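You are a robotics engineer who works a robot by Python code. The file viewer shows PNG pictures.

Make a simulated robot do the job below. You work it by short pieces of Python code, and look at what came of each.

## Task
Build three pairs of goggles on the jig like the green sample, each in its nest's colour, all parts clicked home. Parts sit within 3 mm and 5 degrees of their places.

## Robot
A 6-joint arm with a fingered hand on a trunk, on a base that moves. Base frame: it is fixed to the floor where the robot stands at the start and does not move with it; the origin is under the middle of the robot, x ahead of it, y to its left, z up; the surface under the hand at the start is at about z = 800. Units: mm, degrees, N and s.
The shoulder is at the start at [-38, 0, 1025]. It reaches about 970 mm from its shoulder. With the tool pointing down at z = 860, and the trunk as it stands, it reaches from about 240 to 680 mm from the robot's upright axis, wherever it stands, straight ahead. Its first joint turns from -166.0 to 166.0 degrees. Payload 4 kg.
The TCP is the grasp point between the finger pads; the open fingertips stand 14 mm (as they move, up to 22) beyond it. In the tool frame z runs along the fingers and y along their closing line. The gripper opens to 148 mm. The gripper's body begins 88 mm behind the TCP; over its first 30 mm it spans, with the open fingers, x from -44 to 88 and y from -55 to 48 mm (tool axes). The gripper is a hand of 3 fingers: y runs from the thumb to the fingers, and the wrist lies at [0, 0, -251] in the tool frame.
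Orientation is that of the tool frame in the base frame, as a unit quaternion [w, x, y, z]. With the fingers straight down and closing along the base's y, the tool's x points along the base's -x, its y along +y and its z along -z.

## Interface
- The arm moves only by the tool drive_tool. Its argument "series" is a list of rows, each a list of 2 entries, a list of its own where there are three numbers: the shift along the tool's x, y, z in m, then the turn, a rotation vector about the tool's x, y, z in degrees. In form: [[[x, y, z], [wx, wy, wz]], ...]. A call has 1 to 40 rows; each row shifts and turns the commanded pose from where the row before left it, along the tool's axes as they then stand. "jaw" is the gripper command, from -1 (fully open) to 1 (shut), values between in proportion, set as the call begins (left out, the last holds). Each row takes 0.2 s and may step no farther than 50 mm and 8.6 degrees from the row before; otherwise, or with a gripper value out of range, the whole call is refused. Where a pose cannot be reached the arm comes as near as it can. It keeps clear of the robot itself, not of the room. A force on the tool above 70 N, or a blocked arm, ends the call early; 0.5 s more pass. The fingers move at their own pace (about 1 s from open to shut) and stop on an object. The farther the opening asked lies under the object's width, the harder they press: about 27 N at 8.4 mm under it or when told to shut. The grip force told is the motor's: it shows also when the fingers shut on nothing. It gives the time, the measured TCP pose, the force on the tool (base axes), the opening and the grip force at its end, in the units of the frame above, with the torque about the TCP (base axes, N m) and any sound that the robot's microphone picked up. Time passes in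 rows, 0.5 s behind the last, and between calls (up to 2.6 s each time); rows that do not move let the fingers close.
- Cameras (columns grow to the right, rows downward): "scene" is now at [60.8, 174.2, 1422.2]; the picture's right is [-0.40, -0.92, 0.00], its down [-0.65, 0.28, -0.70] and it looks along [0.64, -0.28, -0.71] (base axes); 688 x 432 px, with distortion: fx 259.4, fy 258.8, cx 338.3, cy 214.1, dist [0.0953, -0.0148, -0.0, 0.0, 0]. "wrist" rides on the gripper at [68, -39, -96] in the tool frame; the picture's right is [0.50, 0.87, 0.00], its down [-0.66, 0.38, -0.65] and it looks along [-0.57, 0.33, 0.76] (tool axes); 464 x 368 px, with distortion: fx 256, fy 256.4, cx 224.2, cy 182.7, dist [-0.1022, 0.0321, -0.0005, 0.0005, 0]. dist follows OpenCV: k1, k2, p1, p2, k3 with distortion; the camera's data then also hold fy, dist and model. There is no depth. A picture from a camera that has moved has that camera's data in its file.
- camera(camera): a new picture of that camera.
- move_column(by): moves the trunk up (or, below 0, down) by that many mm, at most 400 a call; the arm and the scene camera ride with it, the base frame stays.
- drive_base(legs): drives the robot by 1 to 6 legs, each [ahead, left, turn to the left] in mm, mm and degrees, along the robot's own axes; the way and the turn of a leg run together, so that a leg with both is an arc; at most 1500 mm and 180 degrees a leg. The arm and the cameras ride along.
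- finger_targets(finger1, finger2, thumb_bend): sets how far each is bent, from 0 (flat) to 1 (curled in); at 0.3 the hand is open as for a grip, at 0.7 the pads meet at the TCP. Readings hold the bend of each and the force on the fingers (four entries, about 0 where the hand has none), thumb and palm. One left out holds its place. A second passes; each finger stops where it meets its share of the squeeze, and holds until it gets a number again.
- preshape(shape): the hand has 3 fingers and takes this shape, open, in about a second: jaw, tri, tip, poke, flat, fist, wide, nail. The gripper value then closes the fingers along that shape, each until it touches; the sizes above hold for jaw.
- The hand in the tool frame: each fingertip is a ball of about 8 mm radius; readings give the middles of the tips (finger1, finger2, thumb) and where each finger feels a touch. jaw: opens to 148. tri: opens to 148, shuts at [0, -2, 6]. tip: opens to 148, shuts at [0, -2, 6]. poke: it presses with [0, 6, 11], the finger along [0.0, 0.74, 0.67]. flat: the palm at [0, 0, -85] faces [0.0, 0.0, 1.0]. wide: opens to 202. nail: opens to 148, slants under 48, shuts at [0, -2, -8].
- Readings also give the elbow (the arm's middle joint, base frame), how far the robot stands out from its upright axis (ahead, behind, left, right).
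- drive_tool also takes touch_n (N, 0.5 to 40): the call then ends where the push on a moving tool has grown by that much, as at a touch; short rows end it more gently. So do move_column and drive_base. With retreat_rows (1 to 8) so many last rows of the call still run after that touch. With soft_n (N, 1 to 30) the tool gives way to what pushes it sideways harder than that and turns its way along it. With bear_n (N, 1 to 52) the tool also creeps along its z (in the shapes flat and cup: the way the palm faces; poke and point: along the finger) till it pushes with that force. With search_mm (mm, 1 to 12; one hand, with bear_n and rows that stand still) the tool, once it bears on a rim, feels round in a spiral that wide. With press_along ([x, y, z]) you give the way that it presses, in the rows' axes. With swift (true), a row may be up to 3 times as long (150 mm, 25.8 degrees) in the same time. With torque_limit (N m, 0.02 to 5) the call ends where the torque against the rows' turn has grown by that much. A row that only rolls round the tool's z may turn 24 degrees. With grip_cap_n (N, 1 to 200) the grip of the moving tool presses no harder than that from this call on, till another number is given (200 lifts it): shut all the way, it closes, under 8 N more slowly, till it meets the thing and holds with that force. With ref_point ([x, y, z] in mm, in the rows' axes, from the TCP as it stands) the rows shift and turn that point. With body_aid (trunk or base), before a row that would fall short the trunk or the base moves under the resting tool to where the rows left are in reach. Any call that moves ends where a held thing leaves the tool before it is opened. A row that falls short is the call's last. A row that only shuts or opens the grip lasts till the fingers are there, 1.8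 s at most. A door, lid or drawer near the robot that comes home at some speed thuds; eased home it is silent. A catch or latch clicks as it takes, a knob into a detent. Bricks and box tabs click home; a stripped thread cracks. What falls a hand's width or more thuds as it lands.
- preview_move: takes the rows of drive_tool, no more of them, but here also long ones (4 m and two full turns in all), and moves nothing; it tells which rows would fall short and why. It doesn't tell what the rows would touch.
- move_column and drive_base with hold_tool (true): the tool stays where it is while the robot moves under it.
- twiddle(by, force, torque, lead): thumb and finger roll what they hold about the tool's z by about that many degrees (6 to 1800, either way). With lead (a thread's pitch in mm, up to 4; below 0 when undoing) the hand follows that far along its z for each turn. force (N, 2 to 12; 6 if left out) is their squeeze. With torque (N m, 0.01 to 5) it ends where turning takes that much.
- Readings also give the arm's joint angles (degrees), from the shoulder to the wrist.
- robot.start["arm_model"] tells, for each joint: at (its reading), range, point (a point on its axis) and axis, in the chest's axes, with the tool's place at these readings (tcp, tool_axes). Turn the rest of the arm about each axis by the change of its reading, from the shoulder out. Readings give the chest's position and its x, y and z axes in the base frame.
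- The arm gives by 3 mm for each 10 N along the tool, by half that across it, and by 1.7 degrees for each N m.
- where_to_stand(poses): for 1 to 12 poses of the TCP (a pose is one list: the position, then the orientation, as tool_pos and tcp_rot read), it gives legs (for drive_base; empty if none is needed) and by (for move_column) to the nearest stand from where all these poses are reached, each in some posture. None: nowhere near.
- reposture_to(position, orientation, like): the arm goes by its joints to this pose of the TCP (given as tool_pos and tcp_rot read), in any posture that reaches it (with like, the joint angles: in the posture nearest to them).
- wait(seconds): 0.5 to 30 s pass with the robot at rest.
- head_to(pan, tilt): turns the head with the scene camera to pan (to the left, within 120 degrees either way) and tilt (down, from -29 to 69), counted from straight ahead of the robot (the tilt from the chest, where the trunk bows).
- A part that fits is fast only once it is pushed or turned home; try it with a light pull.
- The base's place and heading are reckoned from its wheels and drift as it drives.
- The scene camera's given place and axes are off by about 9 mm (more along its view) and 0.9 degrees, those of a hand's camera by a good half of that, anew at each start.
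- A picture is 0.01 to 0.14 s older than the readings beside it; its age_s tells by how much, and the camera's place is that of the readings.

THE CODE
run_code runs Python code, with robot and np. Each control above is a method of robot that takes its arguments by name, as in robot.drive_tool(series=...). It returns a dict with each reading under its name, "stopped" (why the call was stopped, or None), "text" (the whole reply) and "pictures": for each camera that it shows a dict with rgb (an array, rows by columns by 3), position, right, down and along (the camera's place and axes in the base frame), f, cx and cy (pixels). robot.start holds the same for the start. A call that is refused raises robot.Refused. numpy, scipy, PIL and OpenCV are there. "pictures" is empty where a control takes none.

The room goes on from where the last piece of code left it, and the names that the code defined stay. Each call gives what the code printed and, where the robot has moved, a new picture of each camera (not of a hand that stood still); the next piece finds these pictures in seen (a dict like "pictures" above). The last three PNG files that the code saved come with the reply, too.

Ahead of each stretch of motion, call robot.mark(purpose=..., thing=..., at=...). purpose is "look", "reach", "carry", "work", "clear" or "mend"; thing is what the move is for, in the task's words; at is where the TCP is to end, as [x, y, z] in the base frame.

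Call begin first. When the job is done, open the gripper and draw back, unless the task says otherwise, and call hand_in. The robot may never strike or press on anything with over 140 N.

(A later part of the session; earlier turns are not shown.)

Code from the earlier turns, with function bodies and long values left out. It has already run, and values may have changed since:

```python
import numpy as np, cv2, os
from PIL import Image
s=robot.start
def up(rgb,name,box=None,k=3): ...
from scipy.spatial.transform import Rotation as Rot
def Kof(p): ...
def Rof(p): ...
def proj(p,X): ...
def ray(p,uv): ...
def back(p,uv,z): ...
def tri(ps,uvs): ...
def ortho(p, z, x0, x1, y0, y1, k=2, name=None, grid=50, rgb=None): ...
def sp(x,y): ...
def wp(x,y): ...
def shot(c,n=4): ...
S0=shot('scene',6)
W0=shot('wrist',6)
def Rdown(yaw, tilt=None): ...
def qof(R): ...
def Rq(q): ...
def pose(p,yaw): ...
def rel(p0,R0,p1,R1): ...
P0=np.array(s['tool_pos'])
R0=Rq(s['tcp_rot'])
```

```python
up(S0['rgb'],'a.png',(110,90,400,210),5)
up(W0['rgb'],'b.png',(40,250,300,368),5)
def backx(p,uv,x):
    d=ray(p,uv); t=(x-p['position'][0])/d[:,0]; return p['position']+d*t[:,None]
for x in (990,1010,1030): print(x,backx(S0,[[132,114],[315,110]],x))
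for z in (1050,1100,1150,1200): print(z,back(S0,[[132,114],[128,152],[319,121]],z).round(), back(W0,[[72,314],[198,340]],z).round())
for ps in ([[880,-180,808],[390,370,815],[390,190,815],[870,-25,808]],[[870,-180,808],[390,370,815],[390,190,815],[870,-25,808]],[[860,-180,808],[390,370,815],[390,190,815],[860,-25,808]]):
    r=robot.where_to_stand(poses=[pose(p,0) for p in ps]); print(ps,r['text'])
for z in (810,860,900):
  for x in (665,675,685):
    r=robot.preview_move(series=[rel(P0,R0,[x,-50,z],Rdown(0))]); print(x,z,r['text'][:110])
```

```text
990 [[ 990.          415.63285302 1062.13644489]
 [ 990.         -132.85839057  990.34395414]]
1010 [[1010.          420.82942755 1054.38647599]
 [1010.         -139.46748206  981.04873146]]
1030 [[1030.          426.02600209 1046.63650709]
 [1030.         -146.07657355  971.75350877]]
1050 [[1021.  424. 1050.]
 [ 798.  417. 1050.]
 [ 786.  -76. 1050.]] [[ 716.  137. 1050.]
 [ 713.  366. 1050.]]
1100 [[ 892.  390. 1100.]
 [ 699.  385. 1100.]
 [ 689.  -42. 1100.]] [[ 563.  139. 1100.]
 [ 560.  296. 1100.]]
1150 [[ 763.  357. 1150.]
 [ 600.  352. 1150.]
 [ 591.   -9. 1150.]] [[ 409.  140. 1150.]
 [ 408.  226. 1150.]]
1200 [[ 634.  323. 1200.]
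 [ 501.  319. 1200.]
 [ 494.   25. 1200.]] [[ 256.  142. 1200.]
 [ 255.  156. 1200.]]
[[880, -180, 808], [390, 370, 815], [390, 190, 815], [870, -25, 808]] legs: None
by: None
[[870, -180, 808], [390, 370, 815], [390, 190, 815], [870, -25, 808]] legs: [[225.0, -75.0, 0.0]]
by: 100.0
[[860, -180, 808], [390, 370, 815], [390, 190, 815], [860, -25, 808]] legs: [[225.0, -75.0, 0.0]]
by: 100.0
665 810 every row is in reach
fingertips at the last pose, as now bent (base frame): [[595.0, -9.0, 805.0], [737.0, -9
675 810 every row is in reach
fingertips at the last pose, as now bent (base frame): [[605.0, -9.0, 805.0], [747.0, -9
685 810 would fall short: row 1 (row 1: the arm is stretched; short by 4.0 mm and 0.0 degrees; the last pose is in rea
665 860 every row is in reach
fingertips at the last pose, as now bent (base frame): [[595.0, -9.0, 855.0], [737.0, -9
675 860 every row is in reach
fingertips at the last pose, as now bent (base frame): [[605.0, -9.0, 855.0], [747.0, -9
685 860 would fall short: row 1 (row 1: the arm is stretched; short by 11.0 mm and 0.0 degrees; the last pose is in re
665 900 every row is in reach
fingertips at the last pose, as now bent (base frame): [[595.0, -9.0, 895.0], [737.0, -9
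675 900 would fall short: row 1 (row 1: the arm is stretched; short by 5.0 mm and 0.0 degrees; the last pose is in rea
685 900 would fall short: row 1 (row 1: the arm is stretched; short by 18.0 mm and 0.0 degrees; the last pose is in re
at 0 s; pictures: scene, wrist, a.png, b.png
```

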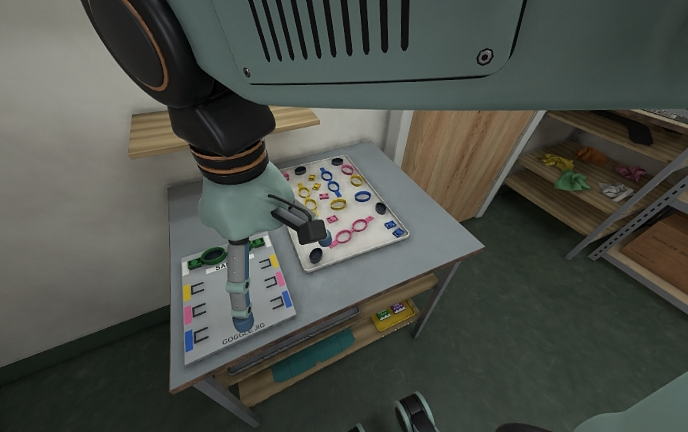

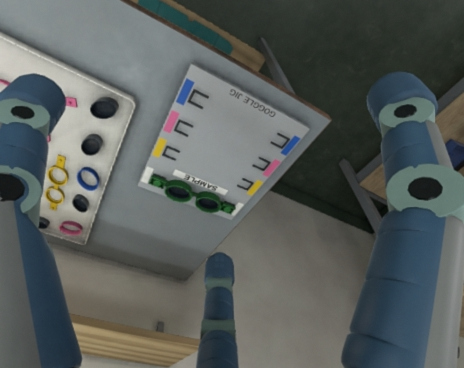

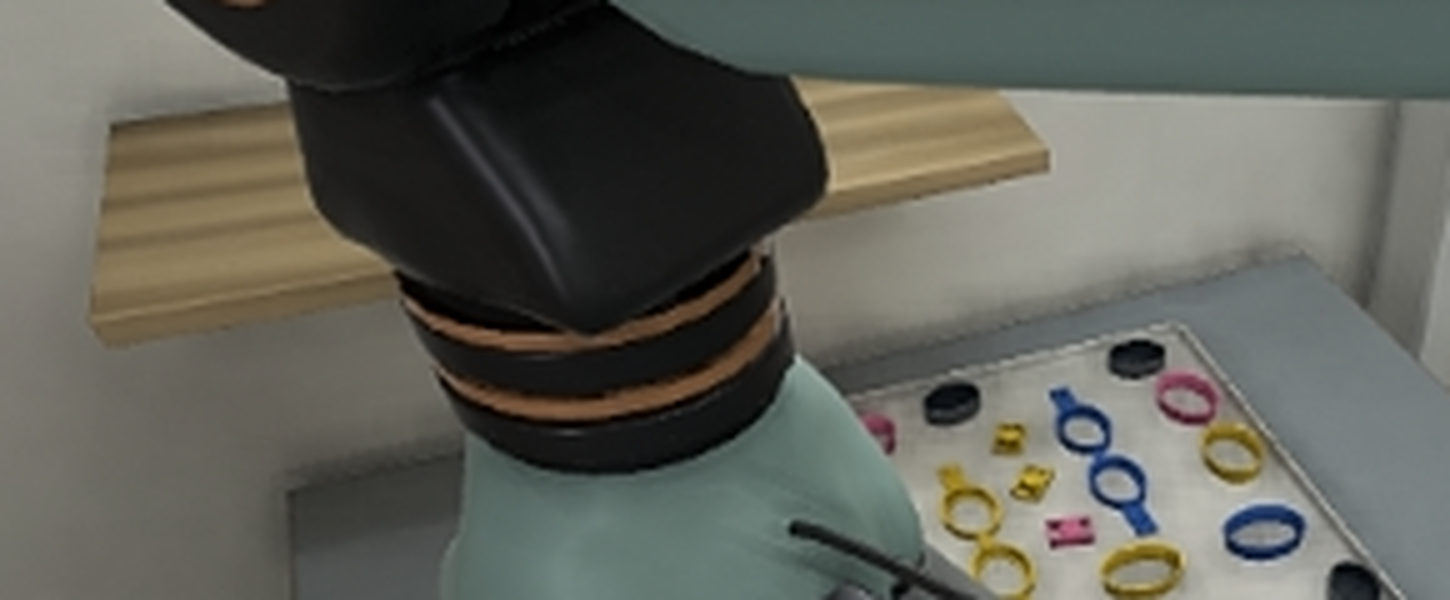

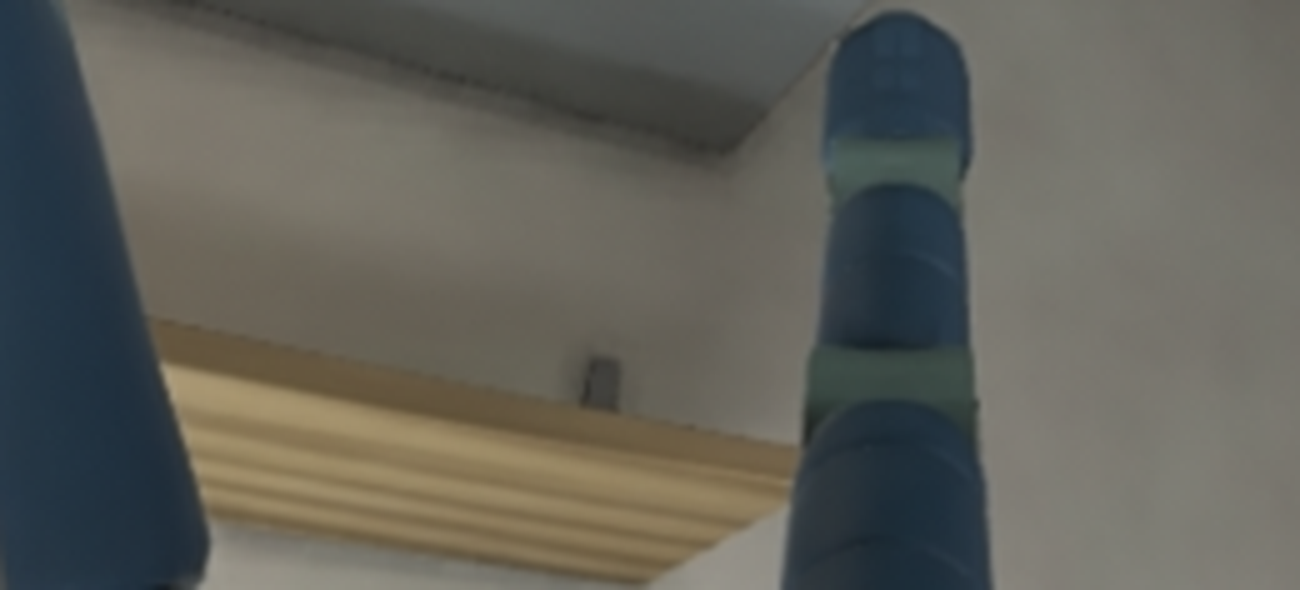

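```python
from scipy.spatial.transform import Slerp
import pickle
print('wall foot',back(S0,[[2,384],[165,322]],0).round())
ST={'p':P0.copy(),'R':R0,'r':s}
LOG=[]   # pictures with the tool pose
def yaw_of(R):
    y=R.apply([0,1,0]); return float(np.degrees(np.arctan2(-y[0],y[1])))
def upd(r,show=True):
    ST['p']=np.array(r['tool_pos'],float);ST['R']=Rq(r['tcp_rot']);ST['r']=r
    if show:
        z=ST['R'].apply([0,0,1])
        print('t',r['time'],'p',r['tool_pos'],'yaw %.1f'%yaw_of(ST['R']),'tilt',np.degrees(z[:2]).round(1),'F',r['wrist_force'],'T',r['wrist_torque'],'open',r['opening'],'grip',r['finger_force'],'stop',r['stopped'])
        extra={k:v for k,v in r.items() if k not in s and k not in('text','pictures')}
        if extra: print('   ',extra)
    return r
def plan(wps,vmax=46,wmax=8.2,rad=30,ease=True,p0=None,Rs=None):
    """wps: list of (pos, Rot). Rounded corners; the turn is spread over the path between the given orientations."""
    p0=ST['p'] if p0 is None else p0; Rs=ST['R'] if Rs is None else Rs
    P=[np.array(p0,float)]+[np.array(w[0],float) for w in wps]; Rr=[Rs]+[w[1] for w in wps]
    cost=[max(np.linalg.norm(P[i+1]-P[i])/vmax,np.degrees((Rr[i].inv()*Rr[i+1]).magnitude())/wmax,1e-3) for i in range(len(wps))]
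    T=np.r_[0,np.cumsum(cost)]
    sl=Slerp(T,Rot.concatenate(Rr))
    def lin(t): return np.array([np.interp(t,T,[q[k] for q in P]) for k in range(3)])
    def pos(t):
        for i in range(1,len(P)-1):
            h=min(rad/vmax,cost[i-1]/2,cost[i]/2)
            if abs(t-T[i])<h:
                u=(t-T[i]+h)/(2*h); return (1-u)**2*lin(T[i]-h)+2*u*(1-u)*P[i]+u*u*lin(T[i]+h)
        return lin(t)
    L=T[-1]
    if ease:
        n=max(1,int(np.ceil(L+ (1.4 if L>1.2 else 0.6 if L>0.4 else 0))))
        while True:
            w=np.minimum(1,np.minimum((np.arange(n)+.7)/1.9,(n-np.arange(n)-.3)/1.9)); w=w/w.sum()*L
            if w.max()<=1.02: break
            n+=1
    else:
        n=max(1,int(np.ceil(L))); w=np.full(n,L/n)
    ts=np.minimum(np.cumsum(w),L); rows=[];pp=P[0];RR=Rs
    for t in ts:
        p=pos(t);R=sl(t); rows.append(rel(pp,RR,p,R)); pp,RR=p,R
    return rows
ZERO=[[0,0,0],[0,0,0]]
def jawof(w): return float(np.clip(1-2*w/148,-1,1))
def go(wps,opening=None,vmax=46,rad=30,ease=True,show=True,**kw):
    rows=plan(wps,vmax=vmax,rad=rad,ease=ease)
    if opening is not None: kw['jaw']=jawof(opening)
    r=None
    for i in range(0,len(rows),40):
        r=robot.drive_tool(series=rows[i:i+40],**kw)
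        if r['stopped']: break
    return upd(r,show)
def snap(c='wrist',n=3,tag=''):
    p=shot(c,n); p['cam']=c;p['tp']=ST['p'].copy();p['tR']=ST['R'];p['tips']=np.array(ST['r']['fingertips']);p['tag']=tag;p['id']=len(LOG)
    LOG.append(p); return p
S0.update(cam='scene',tp=P0,tR=R0,tips=np.array(s['fingertips']),tag='start',id=0);W0.update(cam='wrist',tp=P0,tR=R0,tips=np.array(s['fingertips']),tag='start',id=1);LOG+= [S0,W0]
robot.mark(purpose='reach',thing='parts tray (front rim)',at=[440,-67,827])
r=go([([385,45,1000],Rdown(-50))],opening=100)
print(r['text']); print(r['pictures'].keys())
W1=snap();S1=snap('scene')
up(W1['rgb'],'a.png',None,3)
```

```text
wall foot [[ 971. 1377.    0.]
 [ 973.  774.    0.]]
t 2.0 p [385.3, 43.4, 1002.0] yaw -50.0 tilt [-0.3  0.2] F [-0.1, 0.2, 0.8] T [0.0, -0.01, 0.01] open 98.6 grip 0.0 stop None
    {"joints allow a turn about the tool's z of": [200.0, -140.0]}
time: 2.0
tool_pos: [385.3, 43.4, 1002.0]
tcp_rot: [-0.003, 0.422, 0.906, 0.001]
wrist_force: [-0.1, 0.2, 0.8]
wrist_torque: [0.0, -0.01, 0.01]
opening: 98.6
finger_force: 0.0
shape: jaw
bend: [0.43, 0.43, 0.44]
finger forces: [0.1, 0.0, 0.0, 0.1, 0.0, 0.0]
fingertips: [[49.7, 29.7, 6.0], [-50.6, 29.8, 5.5], [-0.6, -57.9, 6.2]]
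joint angles: [-6.6, -0.2, 0.0, 108.3, -1.1, 61.4, -33.0]
elbow: [68.9, 2.0, 1386.5]
joints allow a turn about the tool's z of: [200.0, -140.0]
trunk travel left (down, up): [-175.0, 142.0]
robot x, y, heading: [-1.8, -1.8, 0.0]
stands out: [465.0, 313.0, 358.0, 260.0]
chest position: [-67.2, 0.2, 1030.2]
chest axes: [[0.9823, 0.0, -0.1876], [0.0, 1.0, 0.0001], [0.1876, -0.0001, 0.9823]]
head pan, tilt: [-23.4, 45.5]
dict_keys([])
at 2 s; pictures: scene, wrist, a.png
```

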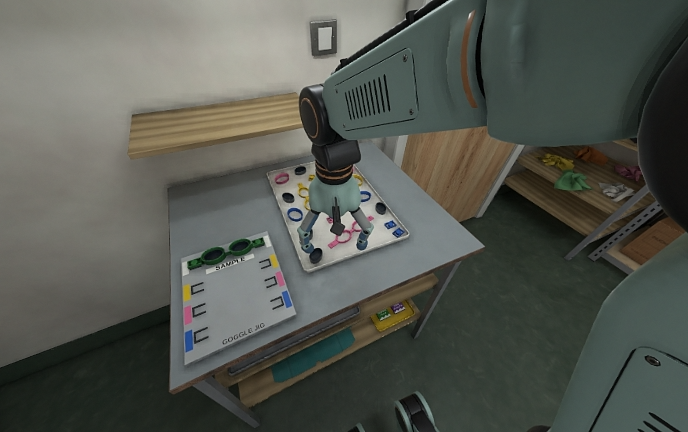

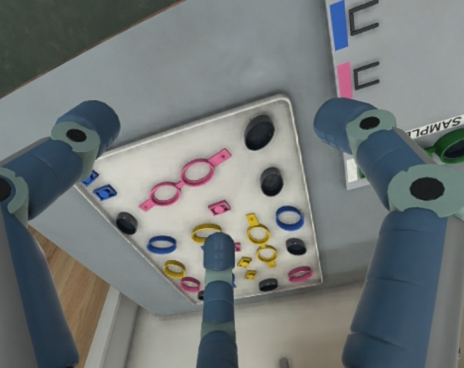

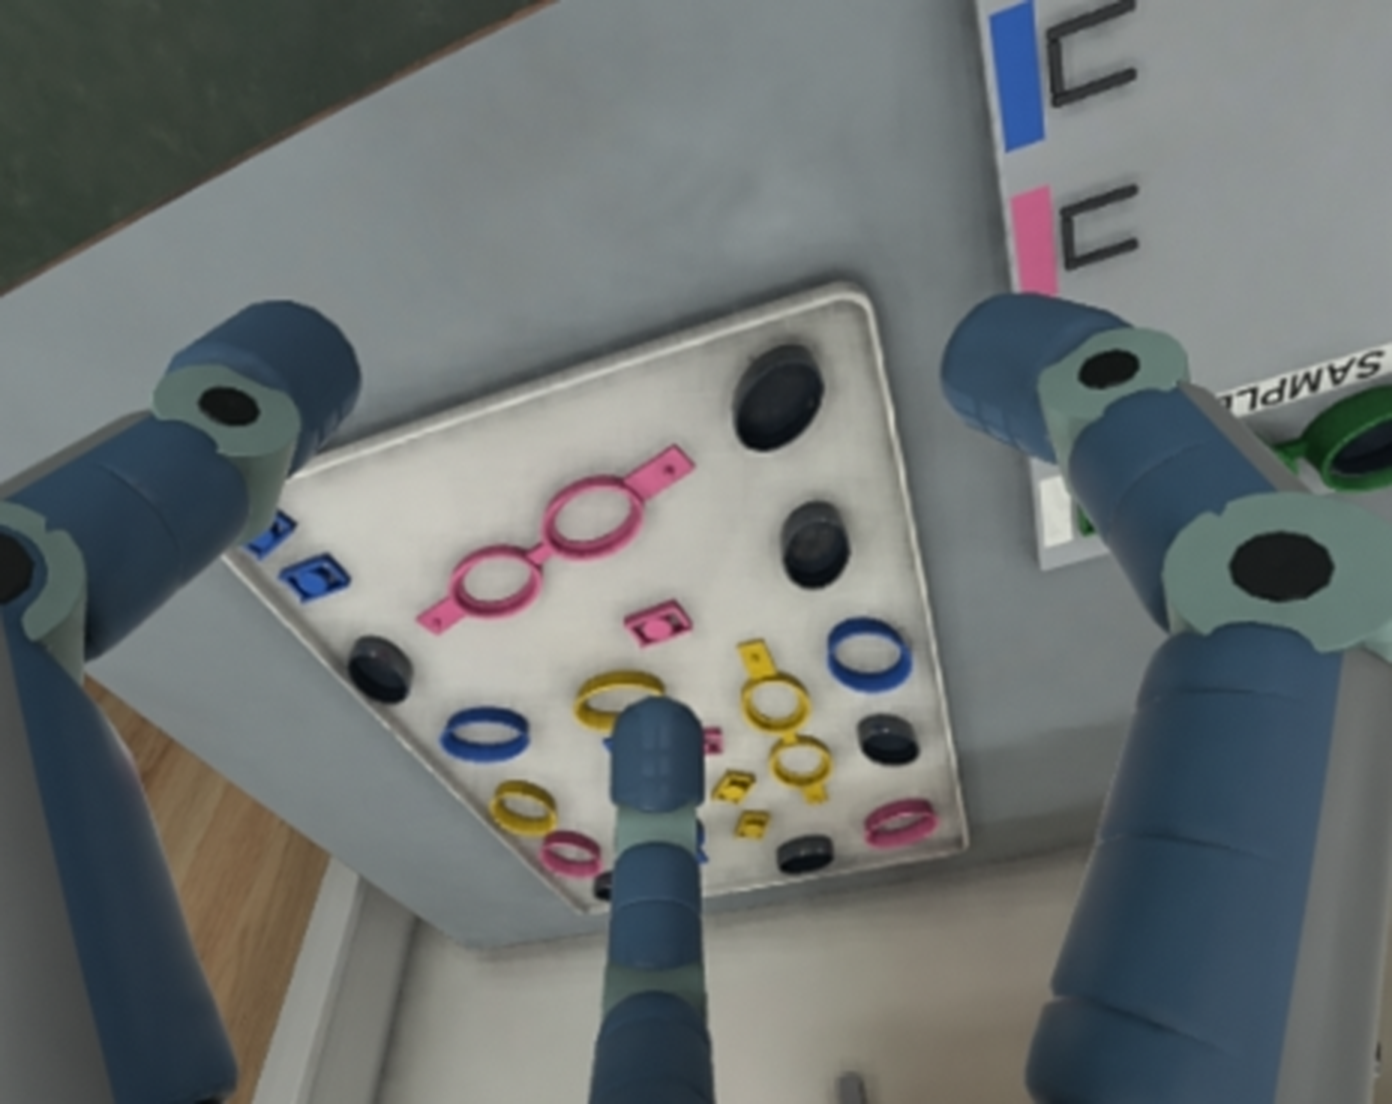

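```python
def w3(x,y): return np.array([(x+.5)/3-.5,(y+.5)/3-.5])
for nm,a,b in [('blue patch c1',w3(990,15),wp(745,234)),('blue c2',w3(1006,152),wp(704,329)),('blue c3',w3(1044,139),wp(736,341)),('pink c1',w3(1012,196),wp(686,362)),('pink c2',w3(1049,186),wp(717,373)),('jig corner',w3(1040,565),wp(553,660)),('pink tab hole',w3(669,470),wp(282,329)),('yellow tab hole',w3(756,658),wp(243,564)),('tray far corner',w3(967,846),wp(345,895)),('tray near corner',w3(862,293),wp(537,322)),('L1',w3(779,398),wp(418,350)),('B1',w3(870,654),wp(353,635))]:
    X,e=tri([W1,W0],[a,b]); print(nm,X.round(1),e)
# shelf front top edge: planes from the scene and the wrist view
def plane(p,uv):
    d=ray(p,uv); n=np.cross(d[0],d[1]); n/=np.linalg.norm(n); return n,n@p['position']
n1,d1=plane(S0,[[128.2,149.8],[319.3,120]]); n2,d2=plane(W0,[[72.5,322.5],[198,346]])
for y in (0,200,400):
    print(y,np.linalg.solve(np.array([n1,n2,[0,1,0]]),[d1,d2,y]).round())
up(S1['rgb'],'a.png',(160,130,440,390),5)
ortho(W1,803,400,950,-270,150,2.2,'b.png')
```

```text
blue patch c1 [362.8 156.4 825.7] [array([0.6, 0.6]), array([-0. , -0.5])]
blue c2 [406.3 158.3 821.6] [array([0.6, 0.8]), array([ 0. , -0.6])]
blue c3 [406.7 172.  818.3] [array([0.2, 0.3]), array([ 0. , -0.3])]
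pink c1 [420.  157.2 826.9] [array([0.7, 1. ]), array([ 0.1, -0.8])]
pink c2 [421.1 170.7 823.3] [array([0.1, 0.2]), array([ 0. , -0.1])]
jig corner [617.4 161.3 810.6] [array([0. , 0.6]), array([ 0.3, -0.4])]
pink tab hole [493.4   4.1 816.4] [array([0.3, 0.4]), array([ 0. , -0.4])]
yellow tab hole [643.6   1.7 802.2] [array([-0.2,  0.7]), array([ 0.5, -0.4])]
tray far corner [906.   98.3 806.8] [array([ 0.2, -0.4]), array([-0.4,  0.2])]
tray near corner [434.7  99.7 828. ] [array([-0.5, -0.7]), array([-0. ,  0.6])]
L1 [468.2  60.  827.6] [array([0.2, 0.3]), array([ 0. , -0.3])]
B1 [644.8  65.2 818.6] [array([-0.1,  1. ]), array([ 0.6, -0.6])]
0 [ 841.    0. 1027.]
200 [ 871.  200. 1015.]
400 [ 900.  400. 1004.]
at 2 s; pictures: a.png, b.png
```

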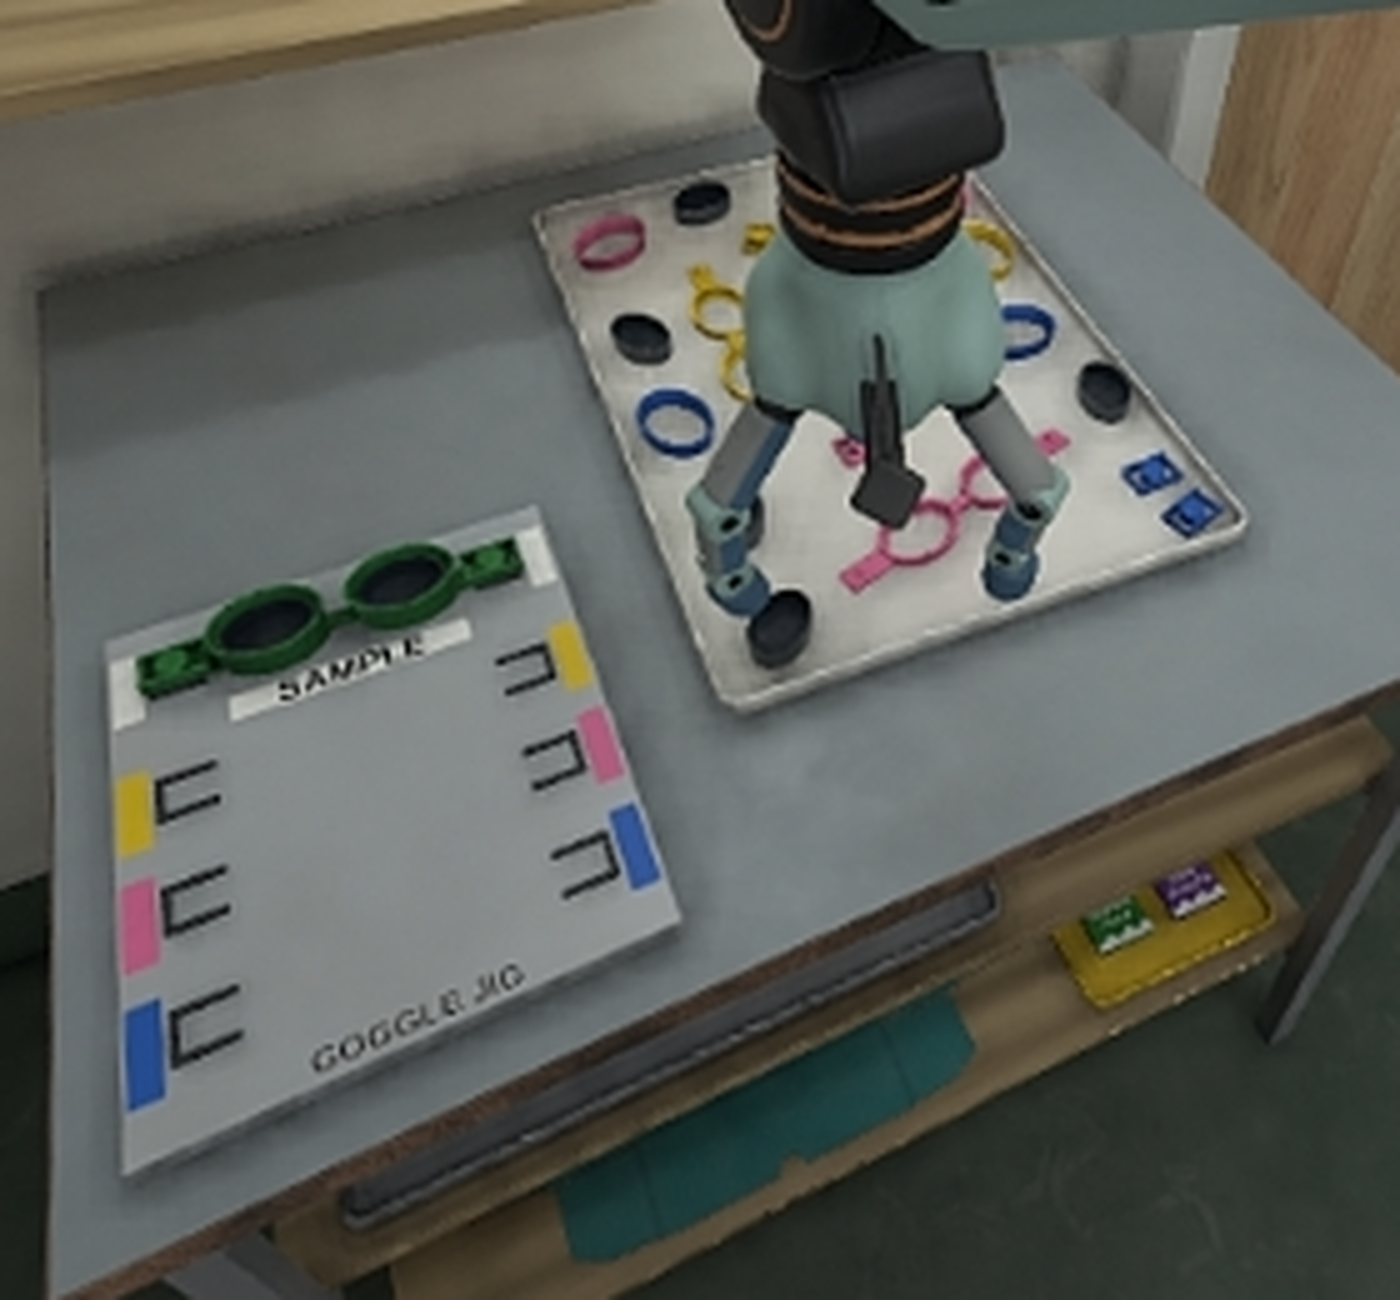

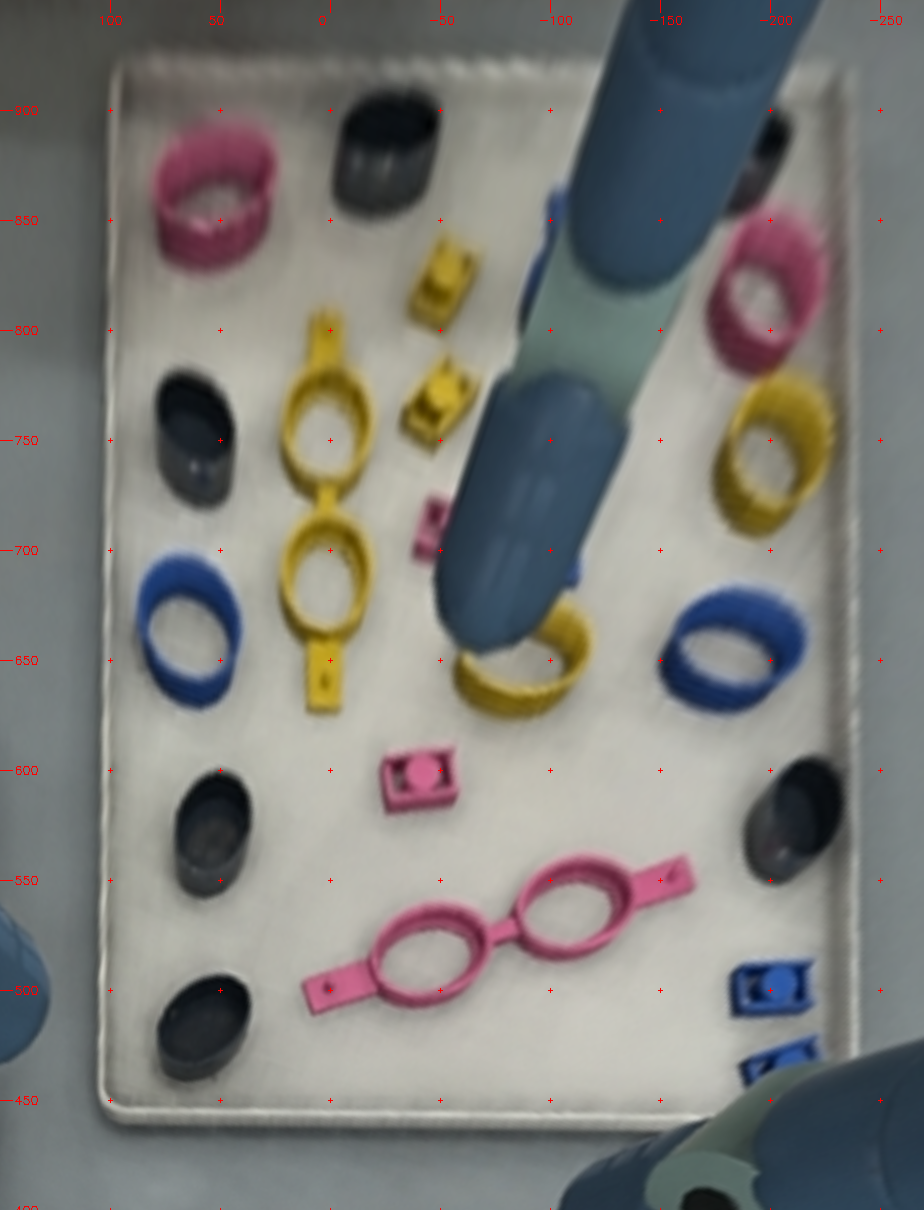

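```python
r=go([([436,-62,880],Rdown(-90))],opening=74)
W2=snap();S2=snap('scene')
print(r['fingertips'])
up(W2['rgb'],'a.png',None,3); up(S2['rgb'],'b.png',(240,130,440,330),5)
```

```text
t 3.9 p [436.9, -61.5, 879.0] yaw -90.0 tilt [ 0.2 -0.2] F [-0.4, -0.1, 0.2] T [0.01, 0.01, -0.02] open 74.0 grip 0.2 stop None
    {"joints allow a turn about the tool's z of": [180.0, -160.0]}
[[39.1, 21.3, 6.0], [-39.0, 21.8, 6.4], [0.2, -45.3, 5.5]]
at 4 s; pictures: scene, wrist, a.png, b.png
```

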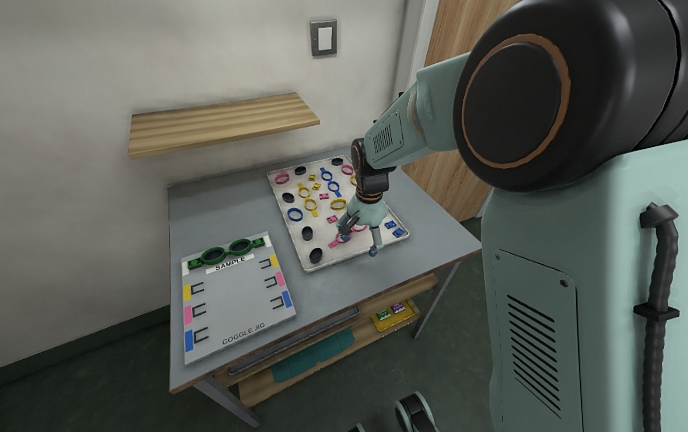

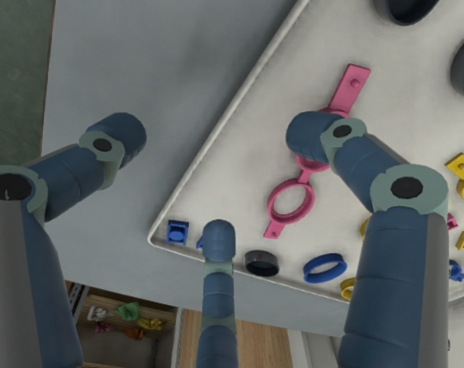

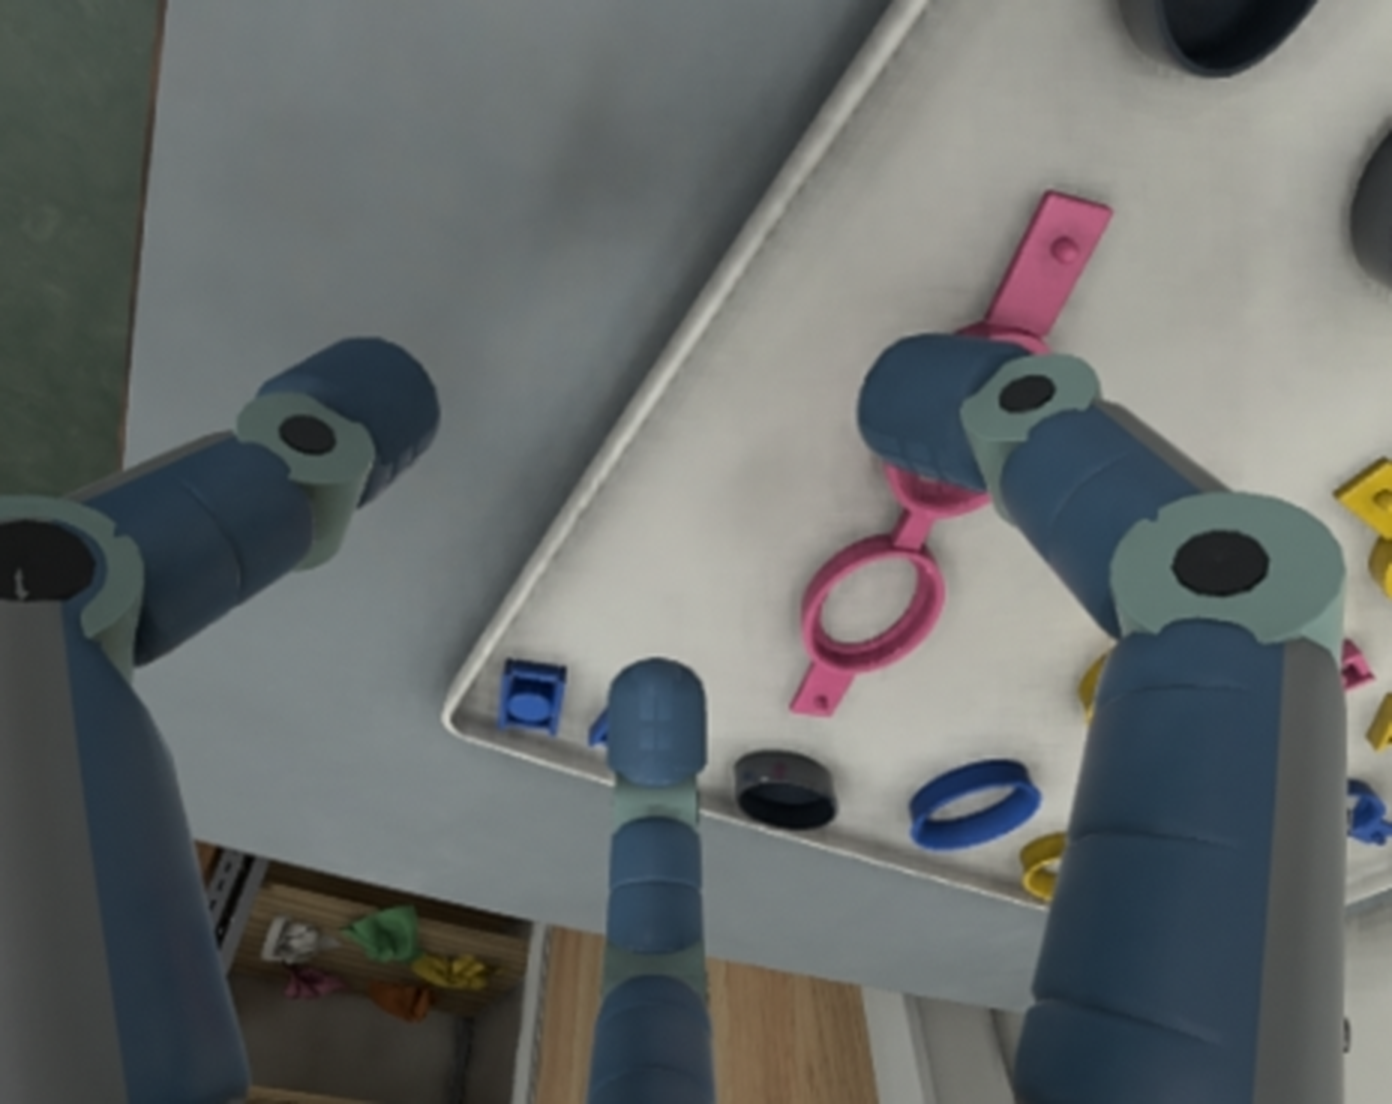

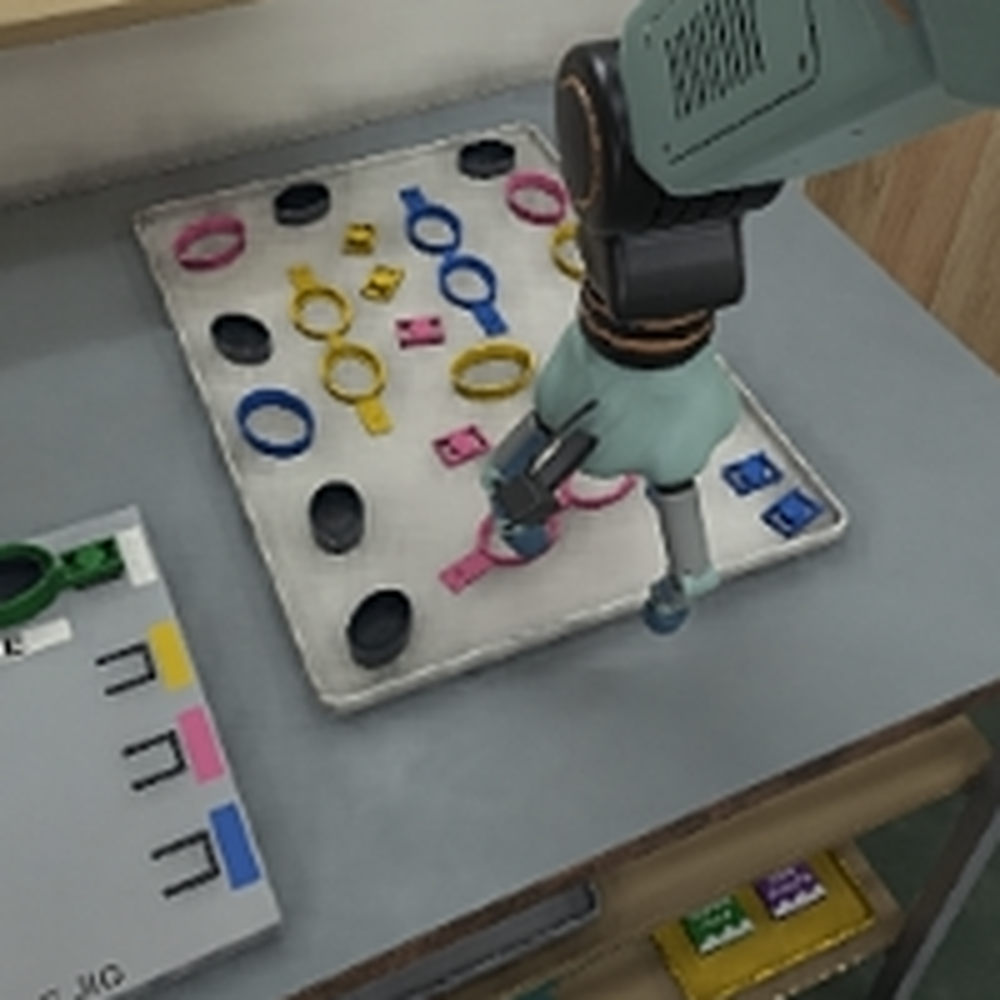

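```python
from scipy.optimize import least_squares
for p in (W0,W1,W2):
    Rt=p['tR']; print(Rt.inv().apply(p['position']-p['tp']).round(2), Rt.inv().apply(Rof(p)).round(4).tolist())
def draw(p,curves,name=None,box=None,k=3,col=(255,255,0),pts=None,ret=False,gain=1):
    rgb=np.clip(np.asarray(p['rgb'])*gain,0,255).astype(np.uint8)
    if box is None: box=(0,0,rgb.shape[1],rgb.shape[0])
    box=[int(b) for b in box]
    im=Image.fromarray(rgb).crop(box); im=np.ascontiguousarray(im.resize((im.width*k,im.height*k),Image.BICUBIC))
    for c in curves:
        cc=col
        if isinstance(c,tuple): c,cc=c
        uv=proj(p,c)
        if (uv<-5000).any(): continue
        uv=((uv-box[:2]+.5)*k-.5)
        cv2.polylines(im,[np.round(uv*16).astype(np.int32)],False,cc,1,cv2.LINE_AA,4)
    if pts is not None:
        for q in proj(p,np.array(pts)):
            q=(q-box[:2]+.5)*k-.5; cv2.drawMarker(im,(int(round(q[0])),int(round(q[1]))),(255,0,0),cv2.MARKER_CROSS,9,1)
    if name: Image.fromarray(im).save(name)
    if ret: return im
def ball(p,c,r):
    d=c-p['position'];L=np.linalg.norm(d);d=d/L;a=np.cross(d,[0.3,0.5,0.8]);a/=np.linalg.norm(a);b=np.cross(d,a);t=np.linspace(0,2*np.pi,40)
    return c-d*r*r/L+r*np.sqrt(1-r*r/L/L)*(np.outer(np.cos(t),a)+np.outer(np.sin(t),b))
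def tipsw(p): return p['tp']+p['tR'].apply(p['tips'])
draw(W2,[ball(W2,c,8) for c in tipsw(W2)],'a.png',pts=tipsw(W2))
draw(W0,[ball(W0,c,8) for c in tipsw(W0)],'b.png',pts=tipsw(W0))
```

```text
[ 67.6 -38.6 -95.6] [[0.5004, 0.8658, -0.0017], [-0.6558, 0.3778, -0.6537], [-0.5653, 0.3282, 0.7568]]
[ 70.7  -38.86 -95.63] [[0.4986, 0.8668, 0.0008], [-0.6558, 0.3777, -0.6537], [-0.5669, 0.3254, 0.7568]]
[ 68.83 -40.43 -96.61] [[0.5028, 0.8644, -0.002], [-0.6542, 0.379, -0.6545], [-0.565, 0.3304, 0.756]]
Traceback (most recent call last):
  File "code10", line 26, in <module>
    draw(W2,[ball(W2,c,8) for c in tipsw(W2)],'a.png',pts=tipsw(W2))
    ~~~~^^^^^^^^^^^^^^^^^^^^^^^^^^^^^^^^^^^^^^^^^^^^^^^^^^^^^^^^^^^^
  File "code10", line 16, in draw
    cv2.polylines(im,[np.round(uv*16).astype(np.int32)],False,cc,1,cv2.LINE_AA,4)
    ~~~~~~~~~~~~~^^^^^^^^^^^^^^^^^^^^^^^^^^^^^^^^^^^^^^^^^^^^^^^^^^^^^^^^^^^^^^^^
cv2.error: OpenCV(4.12.0) :-1: error: (-5:Bad argument) in function 'polylines'
> Overload resolution failed:
>  - img marked as output argument, but provided NumPy array marked as readonly
>  - Expected Ptr<cv::UMat> for argument 'img'
at 4 s; pictures: none, as the robot has not moved
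```

```python
def draw(p,curves,name=None,box=None,k=3,col=(255,255,0),pts=None,ret=False,gain=1):
    rgb=np.clip(np.asarray(p['rgb'])*gain,0,255).astype(np.uint8)
    if box is None: box=(0,0,rgb.shape[1],rgb.shape[0])
    box=np.array([int(b) for b in box])
    im=Image.fromarray(rgb).crop(tuple(box)); im=np.array(im.resize((im.width*k,im.height*k),Image.BICUBIC))
    for c in curves:
        cc=col
        if isinstance(c,tuple): c,cc=c
        uv=proj(p,c)
        if (uv<-5000).any(): continue
        uv=((uv-box[:2]+.5)*k-.5)
        cv2.polylines(im,[np.round(uv*16).astype(np.int32)],False,cc,1,cv2.LINE_AA,4)
    if pts is not None:
        for q in proj(p,np.array(pts)):
            q=(q-box[:2]+.5)*k-.5; cv2.drawMarker(im,(int(round(q[0])),int(round(q[1]))),(255,0,0),cv2.MARKER_CROSS,9,1)
    if name: Image.fromarray(im).save(name)
    if ret: return im
c=robot.camera(camera='wrist'); print({k:v for k,v in c.items() if k!='pictures'}); print(c['pictures']['wrist']['position'],W2['position'],seen['wrist']['position'])
r2=robot.wait(seconds=0.5); print(r2['tool_pos'],r2['tcp_rot'],ST['r']['tool_pos'],ST['r']['tcp_rot'],r2['fingertips'],r2['time'])
c=robot.camera(camera='wrist');p=c['pictures']['wrist'];print(p['position'],Rq(r2['tcp_rot']).inv().apply(p['position']-r2['tool_pos']))
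draw(W2,[ball(W2,c,8) for c in tipsw(W2)],'a.png',pts=tipsw(W2))
draw(W0,[ball(W0,c,8) for c in tipsw(W0)],'b.png',pts=tipsw(W0))
```

```text
{'stopped': None, 'text': 'taken', 'taken': ''}
[396.2   7.6 975.3] [396.2   7.6 975.3] [396.2   7.6 975.3]
[437.2, -61.7, 879.0] [0.004, 0.706, 0.708, 0.001] [436.9, -61.5, 879.0] [0.002, 0.707, 0.707, 0.0] [[39.1, 21.3, 6.0], [-39.0, 21.8, 6.4], [0.2, -45.3, 5.5]] 4.4
[396.3   7.5 975.2] [ 68.90502622 -40.0222731  -96.7791559 ]
at 4 s; pictures: scene, wrist, a.png, b.png
```

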